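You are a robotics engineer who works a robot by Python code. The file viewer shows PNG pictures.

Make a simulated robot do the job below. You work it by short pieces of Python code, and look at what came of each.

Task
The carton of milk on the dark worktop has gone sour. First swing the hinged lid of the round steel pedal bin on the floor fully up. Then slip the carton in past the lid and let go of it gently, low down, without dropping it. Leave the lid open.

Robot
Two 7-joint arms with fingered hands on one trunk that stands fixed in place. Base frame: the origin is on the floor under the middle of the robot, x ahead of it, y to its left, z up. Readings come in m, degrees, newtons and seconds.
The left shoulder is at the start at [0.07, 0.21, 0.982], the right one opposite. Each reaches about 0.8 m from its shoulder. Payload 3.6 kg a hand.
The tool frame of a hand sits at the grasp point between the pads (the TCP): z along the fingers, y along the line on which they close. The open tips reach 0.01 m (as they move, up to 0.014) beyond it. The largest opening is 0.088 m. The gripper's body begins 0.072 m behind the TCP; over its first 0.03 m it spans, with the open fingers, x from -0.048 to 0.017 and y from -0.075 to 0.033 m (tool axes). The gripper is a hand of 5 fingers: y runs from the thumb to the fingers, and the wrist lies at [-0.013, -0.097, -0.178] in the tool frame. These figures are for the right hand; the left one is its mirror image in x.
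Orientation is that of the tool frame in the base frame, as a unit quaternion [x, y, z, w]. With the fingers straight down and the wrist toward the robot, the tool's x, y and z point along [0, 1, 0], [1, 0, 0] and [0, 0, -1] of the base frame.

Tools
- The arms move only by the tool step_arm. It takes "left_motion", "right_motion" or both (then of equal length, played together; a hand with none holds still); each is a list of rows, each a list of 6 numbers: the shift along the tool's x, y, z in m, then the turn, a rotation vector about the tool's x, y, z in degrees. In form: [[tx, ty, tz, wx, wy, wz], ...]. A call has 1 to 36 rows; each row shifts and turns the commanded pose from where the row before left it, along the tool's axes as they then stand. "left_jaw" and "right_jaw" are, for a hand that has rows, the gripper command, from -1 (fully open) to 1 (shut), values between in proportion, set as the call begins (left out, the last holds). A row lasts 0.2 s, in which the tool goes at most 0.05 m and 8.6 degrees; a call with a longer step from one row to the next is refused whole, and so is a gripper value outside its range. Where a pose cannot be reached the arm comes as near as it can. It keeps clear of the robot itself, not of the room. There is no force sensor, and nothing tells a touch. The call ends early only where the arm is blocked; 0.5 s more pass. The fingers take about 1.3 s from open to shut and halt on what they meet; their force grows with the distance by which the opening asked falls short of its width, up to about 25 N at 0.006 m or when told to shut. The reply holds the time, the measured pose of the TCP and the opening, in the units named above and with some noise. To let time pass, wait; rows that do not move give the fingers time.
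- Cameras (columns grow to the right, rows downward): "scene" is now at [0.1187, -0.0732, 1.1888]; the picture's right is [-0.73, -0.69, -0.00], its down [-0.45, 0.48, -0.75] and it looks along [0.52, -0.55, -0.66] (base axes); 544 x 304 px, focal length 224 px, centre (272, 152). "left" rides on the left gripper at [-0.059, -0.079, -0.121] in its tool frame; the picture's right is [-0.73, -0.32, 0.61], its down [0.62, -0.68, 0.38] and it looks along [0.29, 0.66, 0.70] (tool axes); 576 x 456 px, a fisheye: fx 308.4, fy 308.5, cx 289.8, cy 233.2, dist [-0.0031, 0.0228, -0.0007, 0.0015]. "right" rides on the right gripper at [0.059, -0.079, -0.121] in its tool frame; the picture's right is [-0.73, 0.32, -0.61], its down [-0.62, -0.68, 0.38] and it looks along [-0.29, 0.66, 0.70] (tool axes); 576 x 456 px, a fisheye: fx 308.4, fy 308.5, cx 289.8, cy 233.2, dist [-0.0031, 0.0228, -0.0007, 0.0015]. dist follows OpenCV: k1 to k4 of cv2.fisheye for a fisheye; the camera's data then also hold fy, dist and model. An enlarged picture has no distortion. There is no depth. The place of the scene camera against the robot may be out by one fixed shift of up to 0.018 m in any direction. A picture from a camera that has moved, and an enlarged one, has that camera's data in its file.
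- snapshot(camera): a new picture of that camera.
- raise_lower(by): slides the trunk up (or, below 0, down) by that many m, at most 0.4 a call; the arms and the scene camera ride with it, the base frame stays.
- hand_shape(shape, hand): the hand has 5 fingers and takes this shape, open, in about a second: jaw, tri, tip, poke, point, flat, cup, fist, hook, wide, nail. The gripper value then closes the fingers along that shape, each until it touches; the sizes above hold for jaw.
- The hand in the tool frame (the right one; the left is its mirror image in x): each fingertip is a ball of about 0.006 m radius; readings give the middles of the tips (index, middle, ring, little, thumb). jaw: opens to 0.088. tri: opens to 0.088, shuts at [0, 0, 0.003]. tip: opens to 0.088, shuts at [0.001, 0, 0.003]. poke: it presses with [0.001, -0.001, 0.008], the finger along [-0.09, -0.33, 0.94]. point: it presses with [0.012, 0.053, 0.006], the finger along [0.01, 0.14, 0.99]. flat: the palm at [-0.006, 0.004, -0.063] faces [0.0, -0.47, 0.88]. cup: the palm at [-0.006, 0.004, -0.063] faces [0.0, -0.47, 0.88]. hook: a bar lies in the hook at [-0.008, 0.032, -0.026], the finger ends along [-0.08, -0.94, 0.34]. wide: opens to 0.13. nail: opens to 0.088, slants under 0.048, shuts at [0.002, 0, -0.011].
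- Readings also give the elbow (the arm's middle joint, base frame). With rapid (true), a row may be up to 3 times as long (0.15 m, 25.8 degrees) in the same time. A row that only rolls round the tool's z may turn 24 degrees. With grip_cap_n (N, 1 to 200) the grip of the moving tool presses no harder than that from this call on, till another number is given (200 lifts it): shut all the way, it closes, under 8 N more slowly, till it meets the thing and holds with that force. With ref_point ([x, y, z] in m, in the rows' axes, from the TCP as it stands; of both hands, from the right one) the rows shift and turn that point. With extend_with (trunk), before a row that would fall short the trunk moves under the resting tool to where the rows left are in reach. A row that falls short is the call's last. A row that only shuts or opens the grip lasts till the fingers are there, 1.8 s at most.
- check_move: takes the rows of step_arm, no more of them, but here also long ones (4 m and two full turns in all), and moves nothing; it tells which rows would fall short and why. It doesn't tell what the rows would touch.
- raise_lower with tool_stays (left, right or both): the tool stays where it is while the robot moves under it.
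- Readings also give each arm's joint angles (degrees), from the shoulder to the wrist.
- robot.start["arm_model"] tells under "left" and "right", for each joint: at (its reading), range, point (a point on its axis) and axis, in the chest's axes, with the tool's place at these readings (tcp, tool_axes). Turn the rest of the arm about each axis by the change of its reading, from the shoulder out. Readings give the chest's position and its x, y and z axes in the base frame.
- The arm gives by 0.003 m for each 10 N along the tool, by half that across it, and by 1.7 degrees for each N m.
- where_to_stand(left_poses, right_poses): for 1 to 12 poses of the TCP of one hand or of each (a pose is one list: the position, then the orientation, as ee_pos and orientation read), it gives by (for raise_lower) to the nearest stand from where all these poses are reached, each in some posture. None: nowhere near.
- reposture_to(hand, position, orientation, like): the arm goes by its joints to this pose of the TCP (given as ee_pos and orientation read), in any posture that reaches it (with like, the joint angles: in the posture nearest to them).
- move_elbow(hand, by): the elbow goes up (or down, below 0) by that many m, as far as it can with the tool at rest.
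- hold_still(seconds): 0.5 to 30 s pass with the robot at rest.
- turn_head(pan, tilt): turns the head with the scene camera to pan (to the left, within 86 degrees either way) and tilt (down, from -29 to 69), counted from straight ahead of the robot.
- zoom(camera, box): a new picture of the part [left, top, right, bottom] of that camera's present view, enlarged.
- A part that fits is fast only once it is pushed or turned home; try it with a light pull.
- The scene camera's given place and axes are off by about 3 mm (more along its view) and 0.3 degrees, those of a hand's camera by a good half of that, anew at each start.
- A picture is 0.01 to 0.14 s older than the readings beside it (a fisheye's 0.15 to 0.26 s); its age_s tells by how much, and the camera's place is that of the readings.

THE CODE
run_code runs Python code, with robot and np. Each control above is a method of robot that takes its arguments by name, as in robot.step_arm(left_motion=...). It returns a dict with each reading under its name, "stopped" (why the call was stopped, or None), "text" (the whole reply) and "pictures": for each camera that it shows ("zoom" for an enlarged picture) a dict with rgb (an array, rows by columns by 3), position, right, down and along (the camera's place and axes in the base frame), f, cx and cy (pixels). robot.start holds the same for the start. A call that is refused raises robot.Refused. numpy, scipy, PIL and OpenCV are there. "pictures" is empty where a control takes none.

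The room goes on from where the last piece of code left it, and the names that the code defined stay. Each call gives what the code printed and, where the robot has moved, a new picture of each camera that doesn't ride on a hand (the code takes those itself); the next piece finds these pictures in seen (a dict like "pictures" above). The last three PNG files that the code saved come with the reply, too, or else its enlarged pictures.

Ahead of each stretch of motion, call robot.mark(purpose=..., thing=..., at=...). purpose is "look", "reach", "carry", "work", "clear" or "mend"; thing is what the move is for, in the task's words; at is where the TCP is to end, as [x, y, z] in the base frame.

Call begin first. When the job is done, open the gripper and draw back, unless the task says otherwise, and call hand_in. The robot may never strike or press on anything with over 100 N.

Request:
begin()

```text
The code runs in /workdir/runs/start0.
time_s: 0.0
left_ee_pos: [0.4476, -0.0214, 1.2168]
left_orientation: [0.707, 0.707, 0.001, 0.0]
left_width: 0.0874
left_shape: jaw
left_fingertips: [[-0.0049, 0.0489, 0.0021], [0.0094, 0.0499, 0.003], [0.0231, 0.0496, 0.0004], [0.0359, 0.048, -0.0158], [0.0001, -0.0504, 0.0011]]
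left_joint angles: [167.6, -2.2, -132.7, 61.6, 146.8, -80.7, 42.3]
left_elbow: [0.1573, 0.1764, 1.2783]
right_ee_pos: [0.3738, -0.4277, 1.1358]
right_orientation: [0.707, 0.707, 0.0, -0.001]
right_width: 0.0876
right_shape: jaw
right_fingertips: [[0.0053, 0.0484, 0.0011], [-0.0091, 0.0504, 0.0036], [-0.0228, 0.0502, -0.0001], [-0.036, 0.0481, -0.0162], [0.0005, -0.0501, 0.0005]]
right_joint angles: [22.4, 126.5, 8.9, 93.1, 125.1, -80.8, 7.8]
right_elbow: [0.0257, -0.4565, 1.1648]
trunk travel left (down, up): [-0.517, 0.423]
chest position: [0.001, -0.0012, 0.9817]
chest axes: [[1.0, 0.0, -0.0014], [0.0, 1.0, 0.0016], [0.0014, -0.0016, 1.0]]
head pan, tilt: [-46.7, 41.0]
at 0 s; pictures: scene
```

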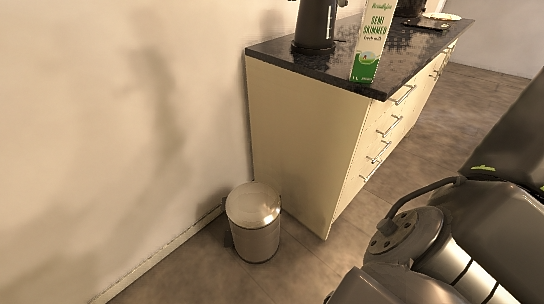

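```python
print(robot.start.keys())
print(robot.start['text'])
import json
print(robot.start['arm_model'])
p=robot.start['pictures']['scene']
print({k:v for k,v in p.items() if k!='rgb'})
z1=robot.zoom(camera='scene',box=[200,165,310,275])
z2=robot.zoom(camera='scene',box=[310,0,430,110])
print({k:v for k,v in z1['pictures']['zoom'].items() if k!='rgb'})
print(z1['pictures']['zoom']['rgb'].shape)
```

```text
dict_keys(['stopped', 'text', 'time_s', 'left_ee_pos', 'left_orientation', 'left_width', 'left_shape', 'left_fingertips', 'left_joint angles', 'left_elbow', 'right_ee_pos', 'right_orientation', 'right_width', 'right_shape', 'right_fingertips', 'right_joint angles', 'right_elbow', 'trunk travel left (down, up)', 'chest position', 'chest axes', 'head pan, tilt', 'pictures', 'arm_model'])
time_s: 0.0
left_ee_pos: [0.4476, -0.0214, 1.2168]
left_orientation: [0.707, 0.707, 0.001, 0.0]
left_width: 0.0874
left_shape: jaw
left_fingertips: [[-0.0049, 0.0489, 0.0021], [0.0094, 0.0499, 0.003], [0.0231, 0.0496, 0.0004], [0.0359, 0.048, -0.0158], [0.0001, -0.0504, 0.0011]]
left_joint angles: [167.6, -2.2, -132.7, 61.6, 146.8, -80.7, 42.3]
left_elbow: [0.1573, 0.1764, 1.2783]
right_ee_pos: [0.3738, -0.4277, 1.1358]
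right_orientation: [0.707, 0.707, 0.0, -0.001]
right_width: 0.0876
right_shape: jaw
right_fingertips: [[0.0053, 0.0484, 0.0011], [-0.0091, 0.0504, 0.0036], [-0.0228, 0.0502, -0.0001], [-0.036, 0.0481, -0.0162], [0.0005, -0.0501, 0.0005]]
right_joint angles: [22.4, 126.5, 8.9, 93.1, 125.1, -80.8, 7.8]
right_elbow: [0.0257, -0.4565, 1.1648]
trunk travel left (down, up): [-0.517, 0.423]
chest position: [0.001, -0.0012, 0.9817]
chest axes: [[1.0, 0.0, -0.0014], [0.0, 1.0, 0.0016], [0.0014, -0.0016, 1.0]]
head pan, tilt: [-46.7, 41.0]
{'left': {'at': [167.64, -2.19, -132.73, 61.63, 146.81, -80.74, 42.3], 'range': [[-66.0, 170.0], [-23.0, 147.0], [-147.0, 147.0], [2.0, 144.0], [-164.0, 164.0], [-81.0, 81.0], [-172.0, 172.0]], 'point': [[0.0687, 0.144, 0.0], [0.0687, 0.2119, -0.0001], [0.0882, 0.2085, 0.0898], [0.153, 0.1793, 0.2945], [0.2126, 0.1267, 0.3511], [0.3472, -0.0047, 0.4133], [0.3803, -0.0048, 0.3694]], 'axis': [[0.0, -1.0, 0.0016], [-0.9771, 0.0004, 0.2127], [-0.2126, 0.0365, -0.9765], [0.7232, 0.6779, -0.1321], [-0.6792, 0.6634, -0.3139], [-0.5367, -0.7407, -0.4042], [-0.6035, 0.0021, 0.7974]], 'slides': [False, False, False, False, False, False, False], 'tcp': [0.4444, -0.0177, 0.2357], 'tool_axes': [[0.0, 1.0, -0.0026], [1.0, 0.0, 0.0021], [0.0021, -0.0026, -1.0]]}, 'right': {'at': [22.45, 126.52, 8.87, 93.13, 125.13, -80.8, 7.84], 'range': [[-66.0, 170.0], [-23.0, 147.0], [-147.0, 147.0], [2.0, 144.0], [-164.0, 164.0], [-81.0, 81.0], [-172.0, 172.0]], 'point': [[0.0687, -0.1407, 0.0005], [0.0687, -0.2087, 0.0006], [0.0477, -0.2825, 0.0513], [0.0239, -0.4522, 0.184], [0.1003, -0.4627, 0.2438], [0.2739, -0.4358, 0.3353], [0.307, -0.4358, 0.2915]], 'axis': [[0.0, -1.0, 0.0016], [-0.9237, -0.0006, -0.3831], [-0.228, -0.8027, 0.551], [-0.4466, 0.5891, 0.6734], [0.8763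, 0.1362, 0.462], [0.1094, -0.9904, 0.0845], [0.6032, -0.0014, -0.7976]], 'slides': [False, False, False, False, False, False, False], 'tcp': [0.371, -0.4235, 0.1576], 'tool_axes': [[-0.0005, 1.0, -0.0022], [1.0, 0.0005, 0.0017], [0.0017, -0.0022, -1.0]]}}
{'position': array([ 0.1187, -0.0732,  1.1888]), 'right': array([-7.279e-01, -6.857e-01, -1.000e-04]), 'down': array([-0.4513,  0.4792, -0.7528]), 'along': array([ 0.5163, -0.5479, -0.6583]), 'f': 224.3, 'cx': 272.0, 'cy': 152.0, 'age_s': 0.038}
{'position': array([ 0.1187, -0.0732,  1.1888]), 'right': array([-7.279e-01, -6.857e-01, -1.000e-04]), 'down': array([-0.4513,  0.4792, -0.7528]), 'along': array([ 0.5163, -0.5479, -0.6583]), 'f': 619.9, 'cx': 319.0, 'cy': -35.9, 'age_s': 0.038}
(304, 544, 3)
at 0 s; pictures: 002_zoom.png, 003_zoom.png
```

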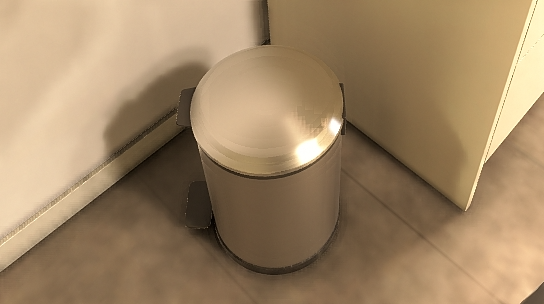

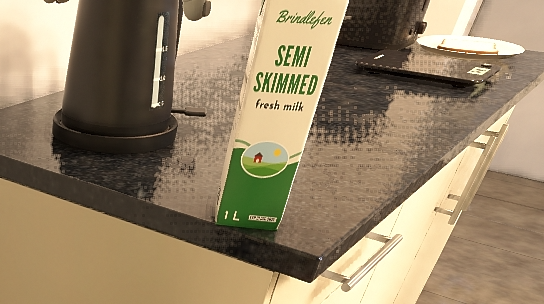

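```python
from PIL import Image
def save(p,name,scale=1):
    im=Image.fromarray(p['rgb'])
    if scale!=1: im=im.resize((int(im.width*scale),int(im.height*scale)),Image.LANCZOS)
    im.save(name)
def meta(p): return {k:v for k,v in p.items() if k!='rgb'}
L0=robot.snapshot(camera='left')['pictures']['left']
R0=robot.snapshot(camera='right')['pictures']['right']
print(meta(L0));print(meta(R0))
save(L0,'L0.png',1.5);save(R0,'R0.png',1.5)
S0=robot.start['pictures']['scene']
save(S0,'S0.png',2)
```

```text
{'position': array([ 0.368 , -0.0806,  1.3376]), 'right': array([-0.3244, -0.7246, -0.6081]), 'down': array([-0.6812,  0.6249, -0.3813]), 'along': array([ 0.6563,  0.2906, -0.6963]), 'f': 308.4, 'cx': 289.8, 'cy': 233.2, 'fy': 308.5, 'dist': array([-0.0031,  0.0228, -0.0007,  0.0015]), 'model': 'fisheye', 'age_s': 0.212}
{'position': array([ 0.2943, -0.3699,  1.2573]), 'right': array([ 0.324 , -0.7266,  0.6059]), 'down': array([-0.6812, -0.6236, -0.3834]), 'along': array([ 0.6564, -0.2885, -0.697 ]), 'f': 308.4, 'cx': 289.8, 'cy': 233.2, 'fy': 308.5, 'dist': array([-0.0031,  0.0228, -0.0007,  0.0015]), 'model': 'fisheye', 'age_s': 0.237}
at 0 s; pictures: L0.png, R0.png, S0.png
```

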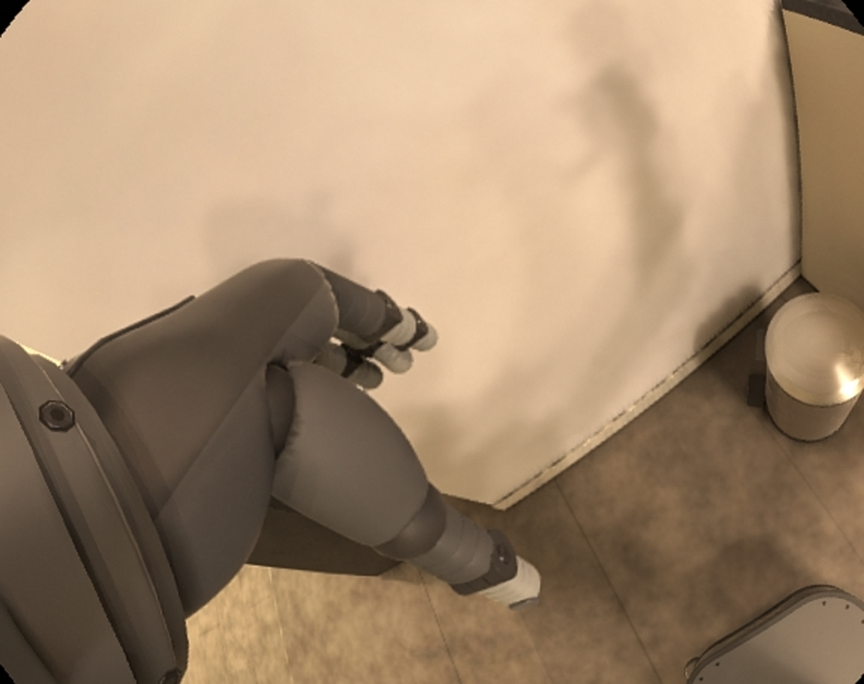

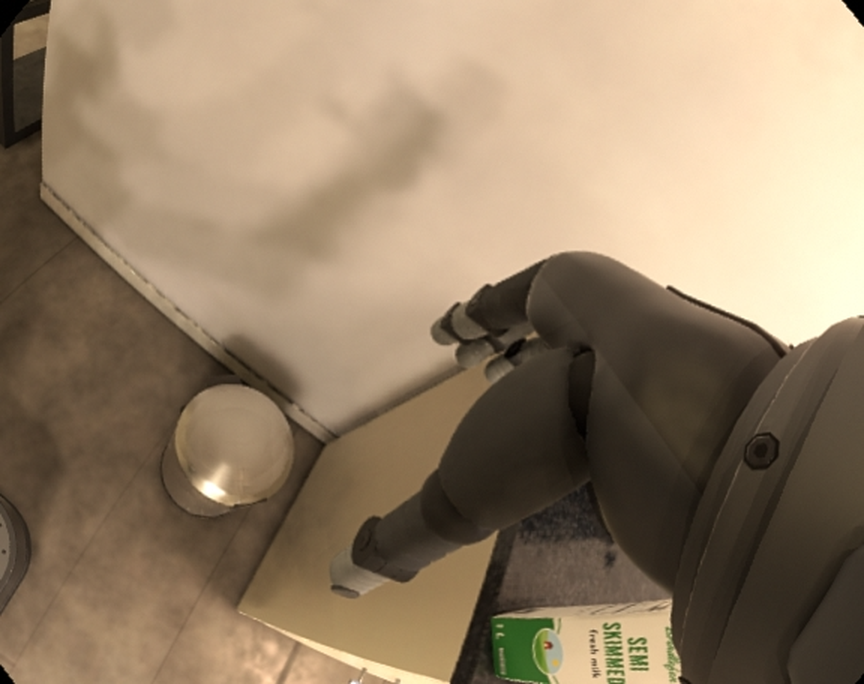

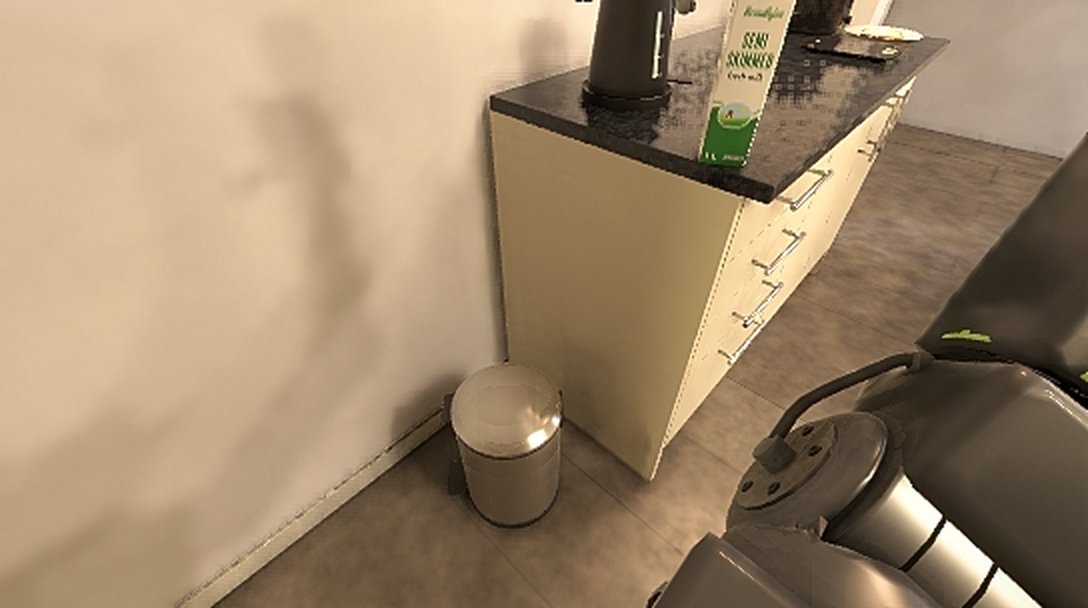

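```python
import cv2
def ray(p,u,v):
    if p.get('model')=='fisheye':
        K=np.array([[p['f'],0,p['cx']],[0,p['fy'],p['cy']],[0,0,1.]])
        xd=(u-p['cx'])/p['f']; yd=(v-p['cy'])/p['fy']
        td=np.hypot(xd,yd); t=td; k=p['dist']
        for i in range(20):
            t=td/(1+k[0]*t**2+k[1]*t**4+k[2]*t**6+k[3]*t**8)
        d=np.array([np.sin(t)*xd/td,np.sin(t)*yd/td,np.cos(t)])
    else:
        d=np.array([(u-p['cx'])/p['f'],(v-p['cy'])/p.get('fy',p['f']),1.])
    d=d[0]*np.array(p['right'])+d[1]*np.array(p['down'])+d[2]*np.array(p['along'])
    return np.array(p['position']),d/np.linalg.norm(d)
def proj(p,X):
    X=np.atleast_2d(X)-np.array(p['position'])
    x=X@p['right'];y=X@p['down'];z=X@p['along']
    if p.get('model')=='fisheye':
        r=np.hypot(x,y);t=np.arctan2(r,z);k=p['dist']
        td=t*(1+k[0]*t**2+k[1]*t**4+k[2]*t**6+k[3]*t**8)
        return np.c_[p['cx']+p['f']*td*x/r,p['cy']+p['fy']*td*y/r]
    return np.c_[p['cx']+p['f']*x/z,p['cy']+p.get('fy',p['f'])*y/z]
def onz(p,u,v,z):
    o,d=ray(p,u,v);return o+d*(z-o[2])/d[2]
def tri(*obs):
    A=np.zeros((3,3));b=np.zeros(3);rs=[]
    for p,u,v in obs:
        o,d=ray(p,u,v);M=np.eye(3)-np.outer(d,d);A+=M;b+=M@o;rs.append((o,M))
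    X=np.linalg.solve(A,b)
    return X,[float(np.linalg.norm(M@(X-o))) for o,M in rs]
ZS=robot.zoom(camera='scene',box=[210,176,300,266])['pictures']['zoom']
ZR=robot.zoom(camera='right',box=[95,245,210,355])['pictures']['zoom']
ZL=robot.zoom(camera='left',box=[480,185,576,305])['pictures']['zoom']
for n,p in [('ZS',ZS),('ZR',ZR),('ZL',ZL)]:
    print(meta(p),p['rgb'].shape);save(p,n+'.png',2)
```

```text
{'position': array([ 0.1187, -0.0732,  1.1888]), 'right': array([-7.279e-01, -6.857e-01, -1.000e-04]), 'down': array([-0.4513,  0.4792, -0.7528]), 'along': array([ 0.5163, -0.5479, -0.6583]), 'f': 757.6, 'cx': 329.4, 'cy': -81.1, 'age_s': 0.038} (304, 544, 3)
{'position': array([ 0.2943, -0.3699,  1.2573]), 'right': array([ 0.324 , -0.7266,  0.6059]), 'down': array([-0.6812, -0.6236, -0.3834]), 'along': array([ 0.6564, -0.2885, -0.697 ]), 'f': 1127.9, 'cx': 874.7, 'cy': -7.8, 'age_s': 0.237} (576, 576, 3)
{'position': array([ 0.368 , -0.0806,  1.3376]), 'right': array([-0.3244, -0.7246, -0.6081]), 'down': array([-0.6812,  0.6249, -0.3813]), 'along': array([ 0.6563,  0.2906, -0.6963]), 'f': 919.6, 'cx': -650.5, 'cy': 235.8, 'age_s': 0.212} (576, 576, 3)
at 0 s; pictures: ZS.png, ZR.png, ZL.png
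```

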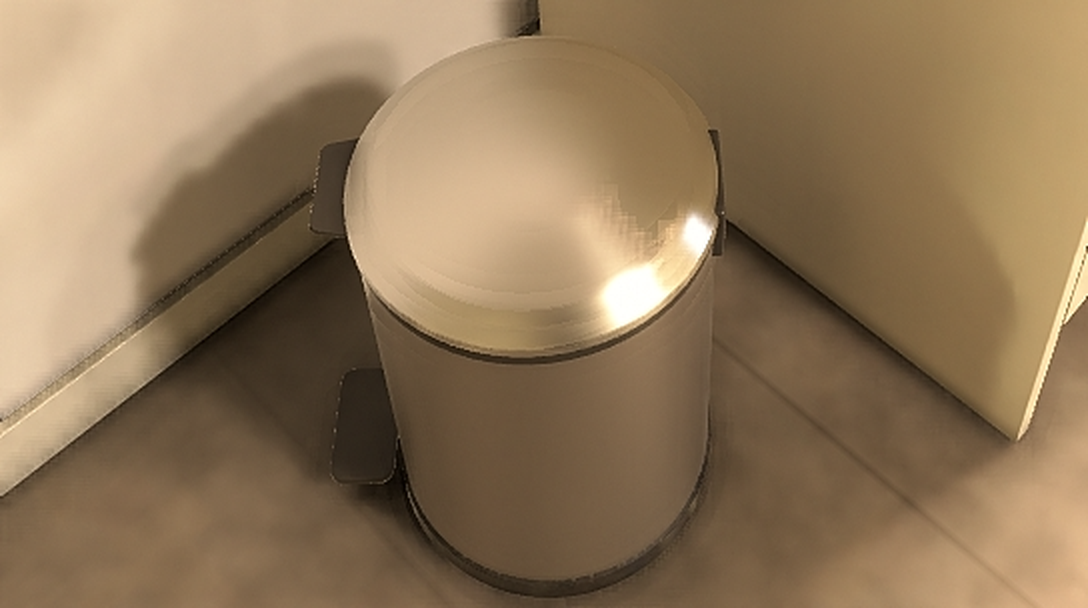

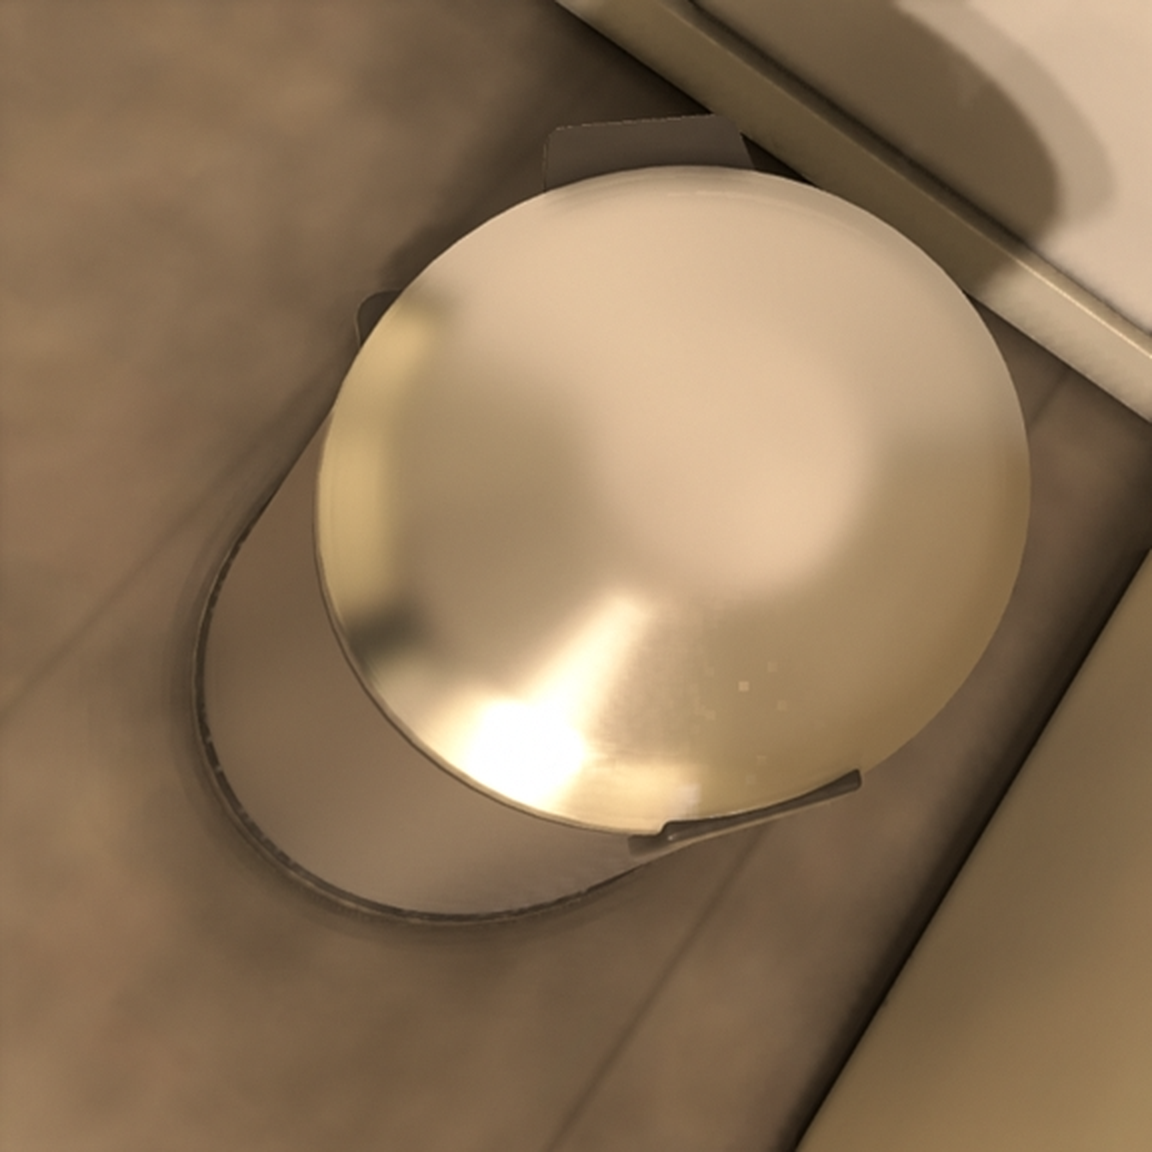

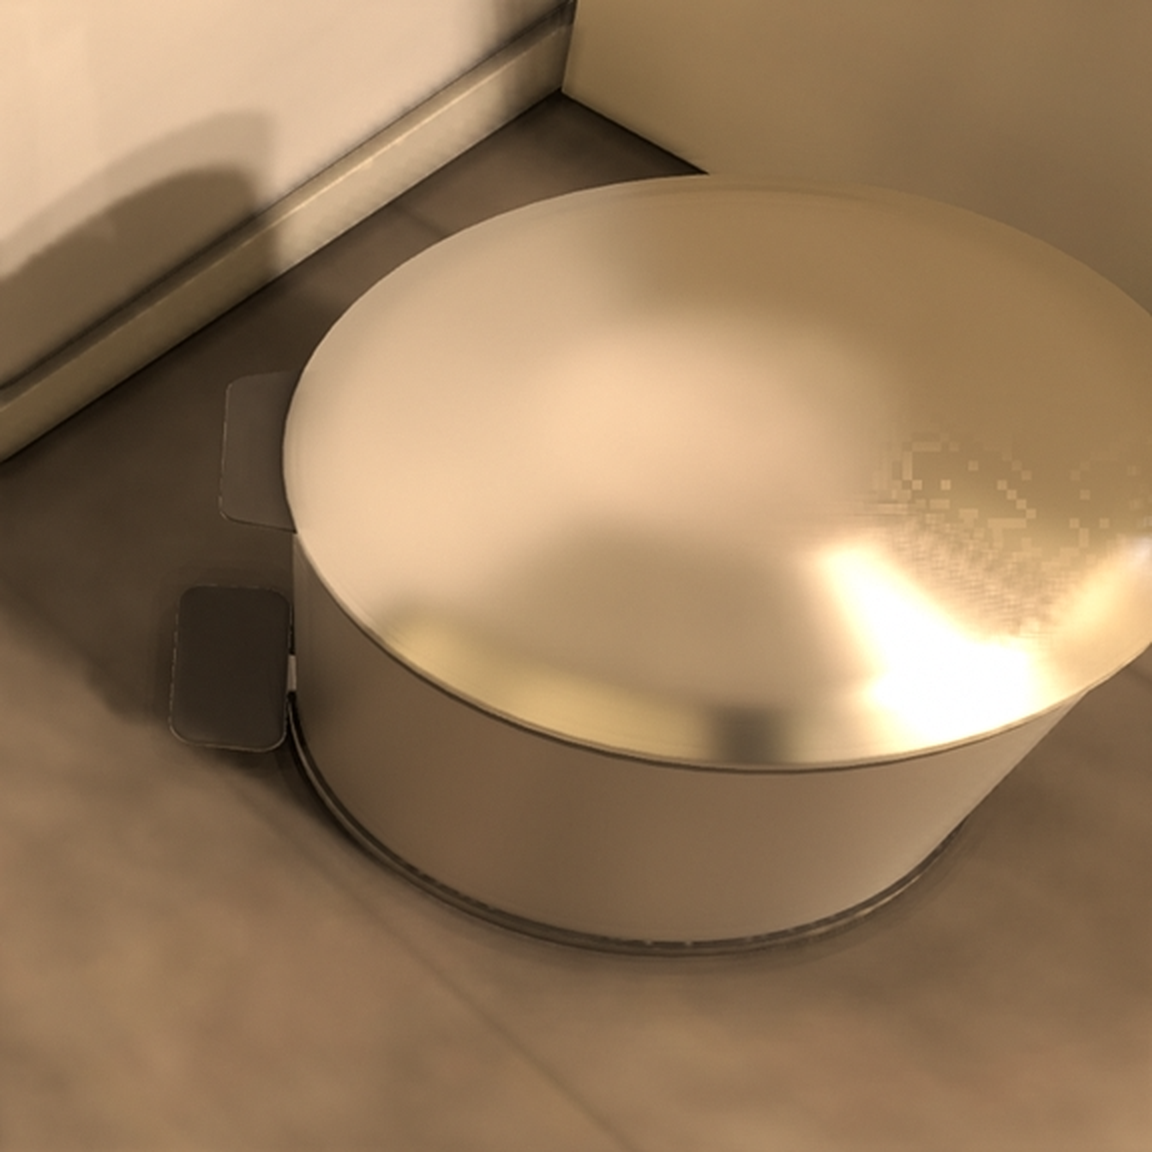

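```python
from scipy.optimize import least_squares
h=lambda pts,s=2:[(u/s,v/s) for u,v in pts]
lidR=h([(680,166),(550,191),(400,290),(335,400),(317,500),(335,610),(400,725),(500,797),(600,830),(880,760),(980,665),(1030,500),(1010,370),(940,268),(820,188)])
lidL=h([(283,455),(300,378),(370,290),(500,215),(700,175),(900,193),(1050,245),(1140,305),(330,590),(420,675),(600,750),(780,768),(950,748),(1080,690)])
lidS=h([(345,205),(360,138),(420,70),(530,36),(640,60),(700,115),(720,185),(690,280),(620,340),(540,358),(450,342),(380,290)])
def circres(x,sets):
    r=[]
    for p,pts in sets:
        for u,v in pts:
            P=onz(p,u,v,x[2]);r.append(np.hypot(P[0]-x[0],P[1]-x[1])-x[3])
    return np.array(r)
for sets in ([(ZR,lidR),(ZL,lidL)],[(ZR,lidR),(ZL,lidL),(ZS,lidS)],[(ZR,lidR),(ZS,lidS)]):
    s=least_squares(circres,[.45,-.35,.3,.1],args=(sets,));print(s.x,np.std(s.fun))
baseR=h([(195,680),(205,600),(240,535),(215,785),(280,870),(380,918),(450,925),(540,910),(600,888)])
baseL=h([(288,720),(320,800),(400,875),(520,930),(680,955),(800,942),(900,900),(960,835)])
baseS=h([(405,500),(440,555),(500,590),(550,597),(620,585),(680,540),(708,480)])
for p,pts in [(ZR,baseR),(ZL,baseL),(ZS,baseS)]:
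    s=least_squares(lambda x:circres([x[0],x[1],0.005,x[2]],[(p,pts)]),[.45,-.35,.1]);print('base',s.x,np.std(s.fun))
print('tab c1',tri((ZR,548/2,130/2),(ZL,220/2,518/2)),tri((ZR,548/2,130/2),(ZL,220/2,518/2),(ZS,310/2,232/2)))
print('tab c2',tri((ZR,732/2,114/2),(ZL,228/2,378/2)),tri((ZR,732/2,114/2),(ZL,228/2,378/2),(ZS,321/2,144/2)))
print('hinge',tri((ZR,860/2,775/2),(ZS,718/2,130/2)),tri((ZR,632/2,848/2),(ZS,722/2,253/2)))
print('cab corner',onz(ZS,1018/2,440/2,0),onz(ZS,727/2,222/2,0),onz(ZR,1150/2,550/2,0),onz(ZR,797/2,1150/2,0),onz(ZL,562/2,92/2,0))
print('wall',onz(ZL,0,463/2,0),onz(ZR,560/2,0,0),onz(ZR,1150/2,422/2,0),onz(ZS,0,497/2,0))
```

```text
[ 0.59402744 -0.44489705  0.35829433  0.12486073] 0.002200038445913451
[ 0.58893823 -0.44482341  0.37089162  0.12351862] 0.004032436892523288
[ 0.58768067 -0.44669449  0.37516873  0.12289006] 0.0033993155719039816
base [-864.3682263   193.23811058  886.30014678] 0.029103299194254372
base [-2553.22075156  3087.52979093  4007.10497449] 0.03380010724331746
base [-2857.47897811  2651.89124607  3899.08497385] 0.032225401476471266
tab c1 (array([ 0.67091507, -0.31901651,  0.35751727]), [0.0022870132106095607, 0.002287013210609567]) (array([ 0.6654005 , -0.3213543 ,  0.36868707]), [0.003045533379007719, 0.005842099827140868, 0.007224002548918607])
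tab c2 (array([ 0.71898246, -0.36612715,  0.35827838]), [0.002082390655150431, 0.002082390655150438]) (array([ 0.71215142, -0.36726112,  0.37236413]), [0.0021190366816851982, 0.005946054223051111, 0.006516331290465326])
hinge (array([ 0.52472287, -0.55230143,  0.3863193 ]), [0.006164974124688627, 0.00616497412468858]) (array([ 0.47749976, -0.50603976,  0.34370727]), [0.005193947147803312, 0.005193947147803377])
cab corner [ 0.32278092 -0.71880652  0.        ] [ 0.6354177  -0.71332472  0.        ] [ 0.82075393 -0.70169279  0.        ] [ 0.47741608 -0.70194562  0.        ] [ 0.87579008 -0.70121966  0.        ]
wall [ 0.87942635 -0.34806079  0.        ] [ 0.8875374  -0.25849978  0.        ] [ 0.88516124 -0.66171842  0.        ] [ 0.88622899 -0.1229844   0.        ]
at 0 s; pictures: none, as the robot has not moved
```

```python
for p,pts in [(ZR,baseR),(ZL,baseL),(ZS,baseS)]:
    s=least_squares(lambda x:circres([x[0],x[1],0.005,x[2]],[(p,pts)]),[.594,-.445,.125]);print('base',s.x,np.std(s.fun))
def shifted(p,d):
    q=dict(p);q['position']=np.array(p['position'])+d;return q
def res(x):
    Zs=shifted(ZS,x[5:8])
    r=list(circres(x[:4],[(ZR,lidR),(ZL,lidL),(Zs,lidS)]))
    r+=list(circres([x[0],x[1],0.005,x[4]],[(ZR,baseR),(ZL,baseL),(Zs,baseS)]))
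    r+=list(x[5:8]*0.1)
    return np.array(r)
s=least_squares(res,[.594,-.445,.36,.125,.125,0,0,0]);print(s.x,np.std(s.fun))
ZC=robot.zoom(camera='scene',box=[335,0,415,100])['pictures']['zoom']
ZCR=robot.zoom(camera='right',box=[310,370,470,456])['pictures']['zoom']
save(ZC,'ZC.png',2);save(ZCR,'ZCR.png',2);print(meta(ZC),meta(ZCR))
```

```text
base [ 0.59829468 -0.44648533  0.12518596] 0.0006901579622882384
base [ 0.59276669 -0.44822485  0.12803417] 0.0006588160431846448
base [ 0.59829482 -0.46138379  0.12911129] 0.001130474699002471
[ 0.59466003 -0.44565771  0.35544528  0.12531807  0.12502939  0.00166985
  0.01093818 -0.00394229] 0.002402851383412258
{'position': array([ 0.1187, -0.0732,  1.1888]), 'right': array([-7.279e-01, -6.857e-01, -1.000e-04]), 'down': array([-0.4513,  0.4792, -0.7528]), 'along': array([ 0.5163, -0.5479, -0.6583]), 'f': 681.8, 'cx': -41.1, 'cy': 462.1, 'age_s': 0.038} {'position': array([ 0.2943, -0.3699,  1.2573]), 'right': array([ 0.324 , -0.7266,  0.6059]), 'down': array([-0.6812, -0.6236, -0.3834]), 'along': array([ 0.6564, -0.2885, -0.697 ]), 'f': 768.3, 'cx': -54.1, 'cy': -284.1, 'age_s': 0.237}
at 0 s; pictures: ZC.png, ZCR.png
```

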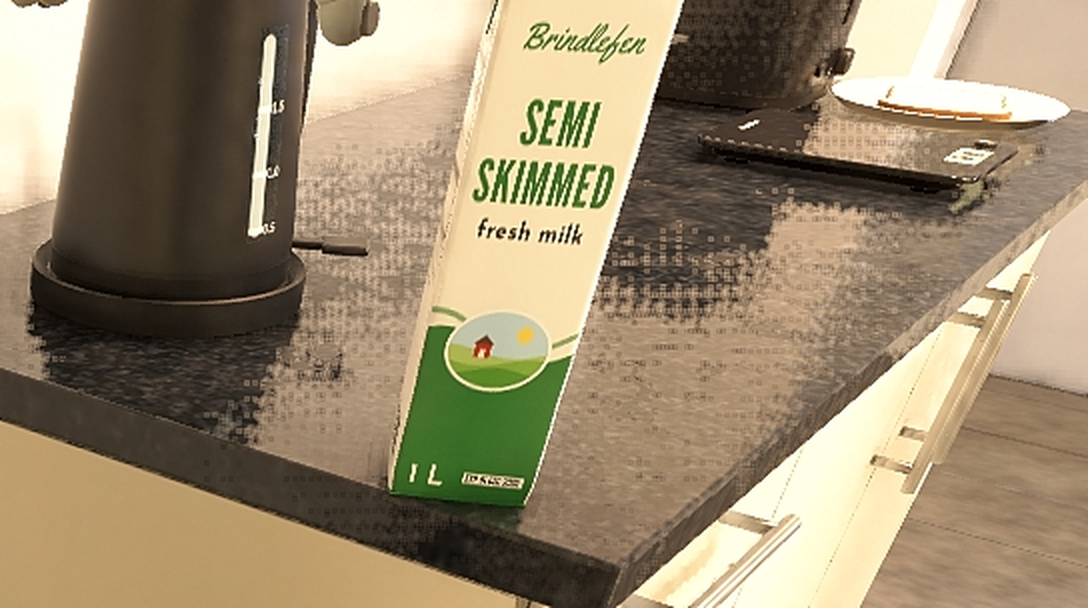

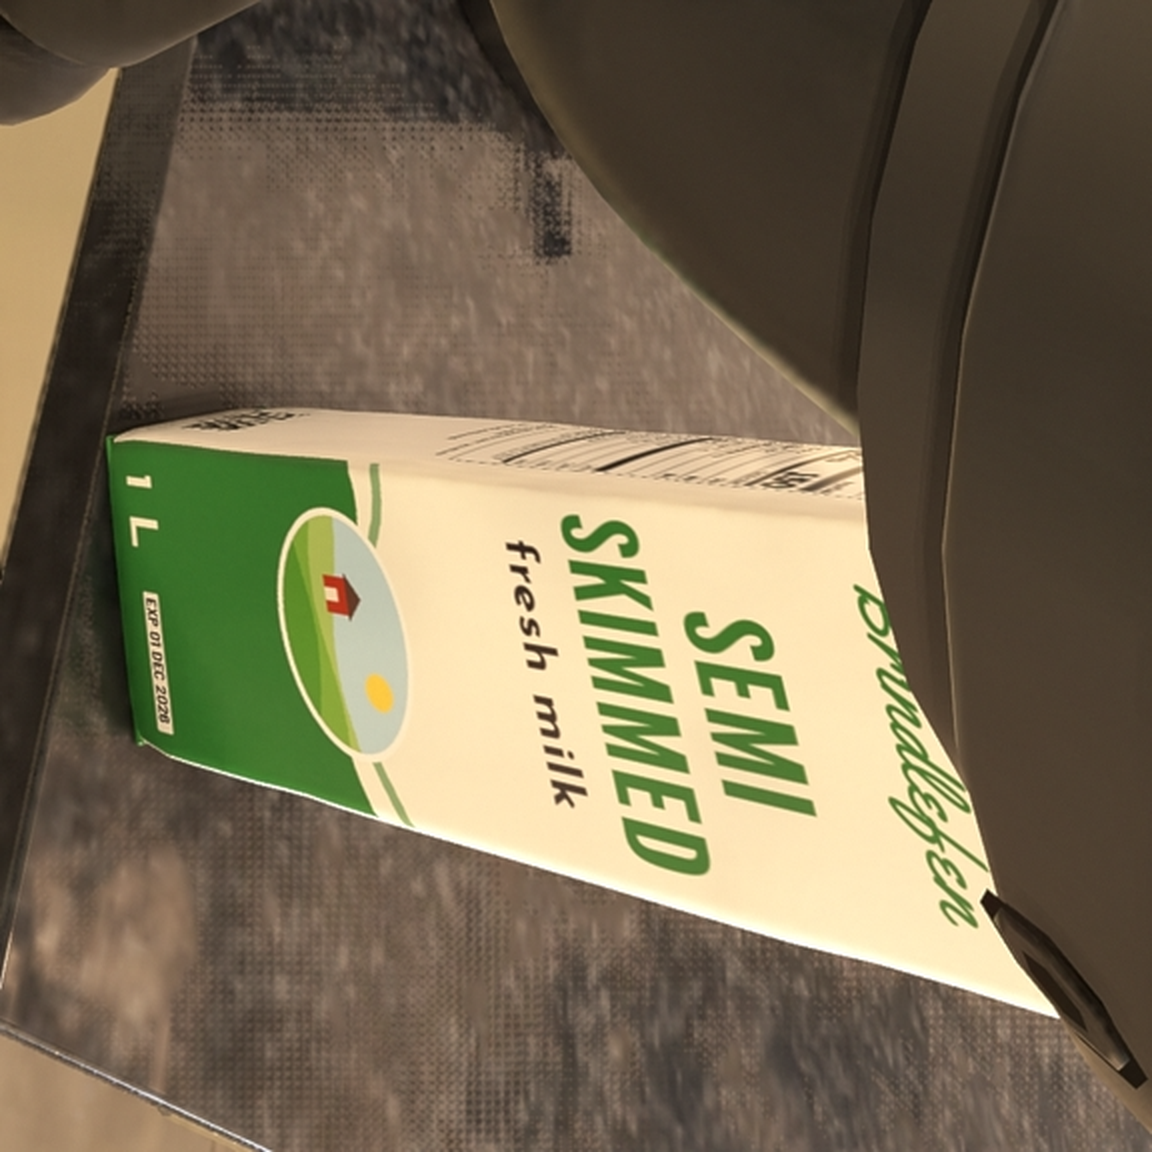

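```python
dS=np.array([0.002,0.011,-0.004])
ZCs=shifted(ZC,dS)
for n,a,b in [('bl',(391,494),(108,437)),('br',(524,506),(137,744)),('sun',(526,335),(379,693)),('house',(485,336),(360,600)),('k',(581,245),(555,806)),('n',(645,55),(975,925)),('wtcorner',(620,566),(-10,1022))]:
    print(n,tri((ZCs,a[0]/2,a[1]/2),(ZCR,b[0]/2,b[1]/2)),tri((ZC,a[0]/2,a[1]/2),(ZCR,b[0]/2,b[1]/2)))
```

```text
bl (array([ 0.40088637, -0.70576787,  0.8953359 ]), [0.0011953342751353127, 0.0011953342751353634]) (array([ 0.39445268, -0.69743432,  0.90670001]), [0.00486794228059755, 0.004867942280597549])
br (array([ 0.34310738, -0.73309545,  0.89783174]), [0.00019807553864936066, 0.0001980755386493524]) (array([ 0.33866476, -0.72549064,  0.90800792]), [0.003930148303119253, 0.0039301483031193105])
sun (array([ 0.36216083, -0.72282788,  0.97708871]), [0.0006680315291862525, 0.000668031529186107]) (array([ 0.35725481, -0.71555514,  0.98521495]), [0.004387713419374857, 0.0043877134193747195])
house (array([ 0.37740036, -0.71550184,  0.97510395]), [0.0002320044314612201, 0.00023200443146124814]) (array([ 0.37196373, -0.70793462,  0.9835665 ]), [0.0039625273671025415, 0.003962527367102629])
k (array([ 0.3520848 , -0.7305841 ,  1.01549974]), [0.00042002752295518275, 0.00042002752295525767]) (array([ 0.34768073, -0.72413083,  1.02217243]), [0.004130702907070117, 0.004130702907069985])
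n (array([ 0.35437646, -0.74791846,  1.08451257]), [0.00022400206573508242, 0.00022400206573522697]) (array([ 0.3505201 , -0.74353015,  1.08883754]), [0.0034372428136499674, 0.003437242813649847])
wtcorner (array([ 0.28430196, -0.70638216,  0.8955697 ]), [0.0005247872429437063, 0.0005247872429435871]) (array([ 0.28139879, -0.70006154,  0.90530099]), [0.004230347024009274, 0.004230347024009173])
at 0 s; pictures: none, as the robot has not moved
```

```python
robot.mark(purpose='look',thing='carton of milk',at=[0.3738,-0.4277,1.1358])
r=robot.turn_head(pan=-54,tilt=28)
print(r['text'])
S1=r['pictures'].get('scene') or robot.snapshot(camera='scene')['pictures']['scene']
print(meta(S1))
uv=proj(shifted(S1,dS),[[0.385,-0.75,0.9],[0.385,-0.75,1.15]]);print(uv)
c=uv.mean(0)
ZC1=robot.zoom(camera='scene',box=[int(c[0]-50),max(0,int(uv[1,1]-12)),int(c[0]+50),int(uv[0,1]+12)])['pictures']['zoom']
ZC2=robot.zoom(camera='scene',box=[int(uv[1,0]-40),max(0,int(uv[1,1]-12)),int(uv[1,0]+40),int(uv[1,1]+38)])['pictures']['zoom']
save(ZC1,'ZC1.png',2);save(ZC2,'ZC2.png',2)
```

```text
time_s: 1.1
left_ee_pos: [0.4475, -0.0213, 1.2172]
left_orientation: [0.707, 0.707, 0.001, -0.002]
left_width: 0.0874
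left_shape: jaw
left_fingertips: [[-0.0049, 0.0489, 0.0021], [0.0094, 0.0499, 0.003], [0.0231, 0.0496, 0.0004], [0.0359, 0.048, -0.0158], [0.0001, -0.0504, 0.0011]]
left_joint angles: [167.6, -2.2, -132.7, 61.4, 146.8, -80.9, 42.2]
left_elbow: [0.1573, 0.1764, 1.2783]
right_ee_pos: [0.3736, -0.4274, 1.1359]
right_orientation: [0.707, 0.707, 0.0, -0.001]
right_width: 0.0876
right_shape: jaw
right_fingertips: [[0.0053, 0.0484, 0.0011], [-0.0091, 0.0504, 0.0036], [-0.0228, 0.0502, -0.0001], [-0.036, 0.0481, -0.0162], [0.0005, -0.0501, 0.0005]]
right_joint angles: [22.4, 126.5, 8.9, 93.1, 125.2, -80.9, 7.9]
right_elbow: [0.0244, -0.4533, 1.1644]
trunk travel left (down, up): [-0.517, 0.423]
chest position: [0.001, -0.0012, 0.9817]
chest axes: [[1.0, 0.0, -0.0014], [0.0, 1.0, 0.0017], [0.0014, -0.0017, 1.0]]
head pan, tilt: [-54.0, 28.1]
{'position': array([ 0.1146, -0.0885,  1.2121]), 'right': array([-8.085e-01, -5.884e-01,  1.000e-04]), 'down': array([-0.2782,  0.3821, -0.8812]), 'along': array([ 0.5185, -0.7126, -0.4727]), 'f': 224.3, 'cx': 272.0, 'cy': 152.0, 'age_s': 0.017}
[[324.45223089 134.34629107]
 [334.05836742  54.60750316]]
at 1 s; pictures: scene, ZC1.png, ZC2.png
```

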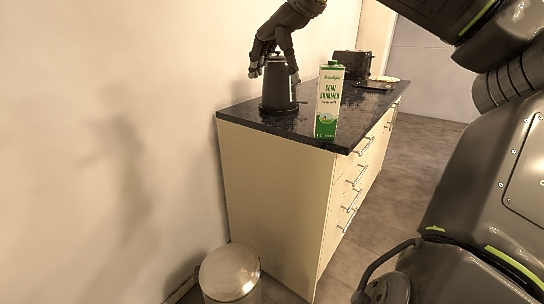

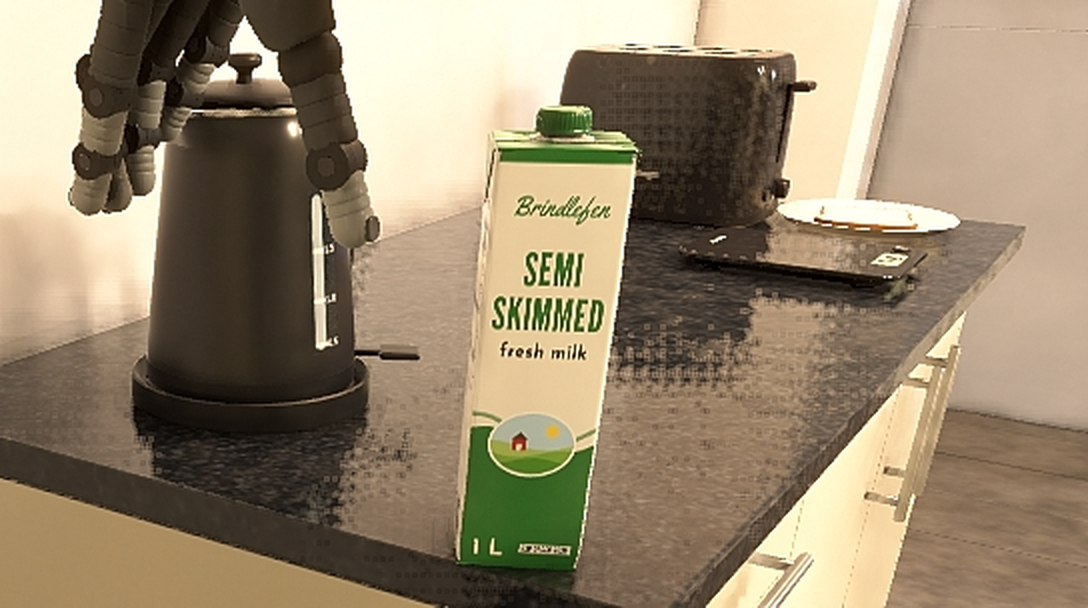

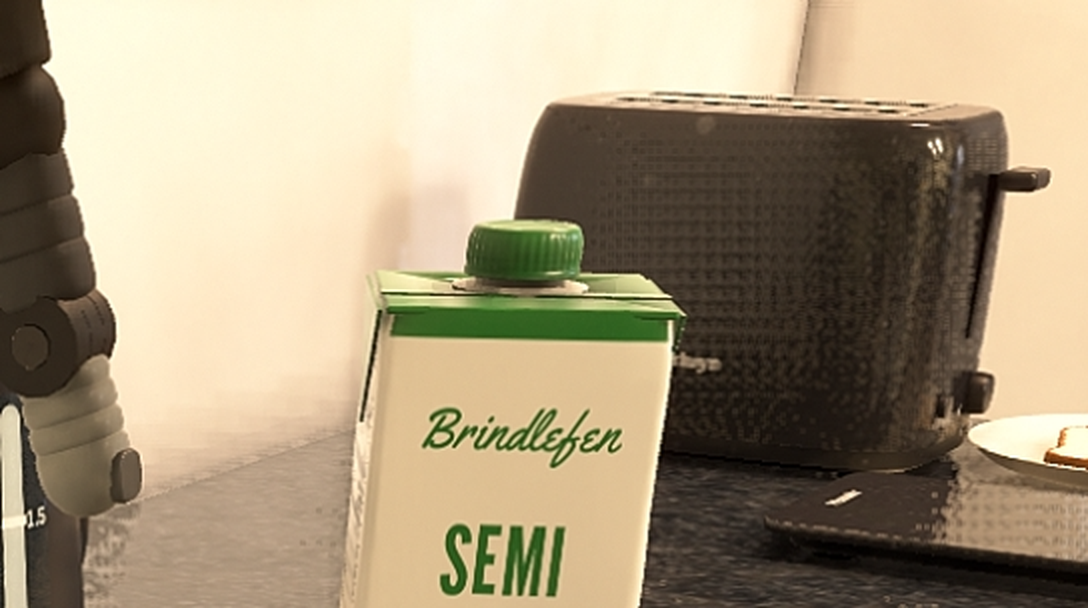

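```python
C1=shifted(ZC1,dS);C2=shifted(ZC2,dS)
for n,a,b in [('bl',(456,563),(108,437)),('br',(574,571),(137,744)),('sun',(552,431),(379,693)),('house',(518,433),(360,600)),('k',(586,360),(555,806)),('n',(610,217),(975,925))]:
    print(n,tri((C1,a[0]/2,a[1]/2),(ZCR,b[0]/2,b[1]/2)))
bl=np.array([0.401,-0.706,0.897]);br=np.array([0.343,-0.733,0.897])
e=(br-bl)/np.linalg.norm(br-bl);nrm=np.array([e[1],-e[0],0]);print(e,nrm)
def onplane(p,u,v,P,n):
    o,d=ray(p,u,v);return o+d*((P-o)@n)/(d@n)
for n,(u,v) in dict(tl=(388,311),tr=(680,314)).items():
    print(n,onplane(C2,u/2,v/2,bl,nrm))
for zt in (1.115,1.12,1.125):
    print(zt,[onz(C2,u/2,v/2,zt).round(3) for u,v in [(385,311),(683,314),(640,275),(372,272),(520,287)]])

from scipy.spatial.transform import Rotation as Rot
AM=robot.start['arm_model']['right']
q0=np.array(AM['at']);pts=np.array(AM['point']);axs=np.array(AM['axis']);axs/=np.linalg.norm(axs,axis=1)[:,None]
lim=np.array(AM['range'])
T0=np.array(AM['tcp']);A0=Rot.from_matrix(np.array(AM['tool_axes']).T).as_matrix()
Rch=np.array(robot.start['chest axes']).T
def fk(q,zc):
    R=np.eye(3);t=np.zeros(3);P=[]
    for i in range(7):
        P.append(R@pts[i]+t)
        Ri=Rot.from_rotvec(axs[i]*np.radians(q[i]-q0[i])).as_matrix()
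        t=t+R@(pts[i]-Ri@pts[i]);R=R@Ri
    c=np.array([0.001,-0.0012,zc])
    return Rch@(R@T0+t)+c,Rch@R@A0,np.array(P)@Rch.T+c
print(fk(q0,0.9817))
c=robot.check_move(right_motion=[[0,0.1,0.1,0,0,0]]);print(c)
```

```text
bl (array([ 0.40067937, -0.70219862,  0.89862363]), [0.0002822408254000892, 0.0002822408253999478])
br (array([ 0.34320149, -0.7330013 ,  0.89784988]), [8.385029516796077e-05, 8.385029516800373e-05])
sun (array([ 0.36185021, -0.72038568,  0.97896671]), [0.000509174360240715, 0.0005091743602406417])
house (array([ 0.37703863, -0.71300344,  0.97699163]), [1.6933923442970578e-05, 1.693392344275637e-05])
k (array([ 0.35170593, -0.72858067,  1.01693082]), [0.0005005757472393883, 0.000500575747239281])
n (array([ 0.35394378, -0.74357921,  1.08624091]), [0.0005530629365617788, 0.0005530629365617616])
[-0.90658206 -0.42202958  0.        ] [-0.42202958  0.90658206  0.        ]
tl [ 0.40101666 -0.70599224  1.11817764]
tr [ 0.34144335 -0.73372465  1.1192156 ]
1.115 [array([ 0.412, -0.728,  1.115]), array([ 0.352, -0.765,  1.115]), array([ 0.386, -0.83 ,  1.115]), array([ 0.446, -0.794,  1.115]), array([ 0.403, -0.788,  1.115])]
1.12 [array([ 0.396, -0.693,  1.12 ]), array([ 0.339, -0.728,  1.12 ]), array([ 0.372, -0.789,  1.12 ]), array([ 0.429, -0.755,  1.12 ]), array([ 0.387, -0.75 ,  1.12 ])]
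1.125 [array([ 0.38 , -0.658,  1.125]), array([ 0.326, -0.691,  1.125]), array([ 0.357, -0.749,  1.125]), array([ 0.411, -0.717,  1.125]), array([ 0.372, -0.712,  1.125])]
(array([ 0.37222064, -0.42495216,  1.138103  ]), array([[-5.01208599e-04,  1.00000081e+00,  3.00548625e-04],
       [ 1.00000098e+00,  4.99148885e-04, -5.99572409e-04],
       [-5.99722912e-04,  3.00248407e-04, -1.00000204e+00]]), array([[ 0.0697007 , -0.1419008 ,  0.9818787 ],
       [ 0.06970084, -0.20990096,  0.9818699 ],
       [ 0.04877182, -0.28378208,  1.03248122],
       [ 0.0251576 , -0.4536944 ,  1.16494302],
       [ 0.10164132, -0.46429008,  1.22461926],
       [ 0.27536942, -0.43753648,  1.31591926],
       [ 0.3084081 , -0.4374664 ,  1.27207292]]))
{'stopped': None, 'text': 'every row is in reach\nright fingertips at the last pose, as now bent (base frame): [[0.522, -0.421, 1.035], [0.523, -0.435, 1.034], [0.523, -0.449, 1.037], [0.521, -0.462, 1.053], [0.423, -0.426, 1.036]]', 'every row is in reach': '', 'right fingertips at the last pose, as now bent (base frame)': [[0.522, -0.421, 1.035], [0.523, -0.435, 1.034], [0.523, -0.449, 1.037], [0.521, -0.462, 1.053], [0.423, -0.426, 1.036]], 'pictures': {}}
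at 1 s; pictures: scene
```

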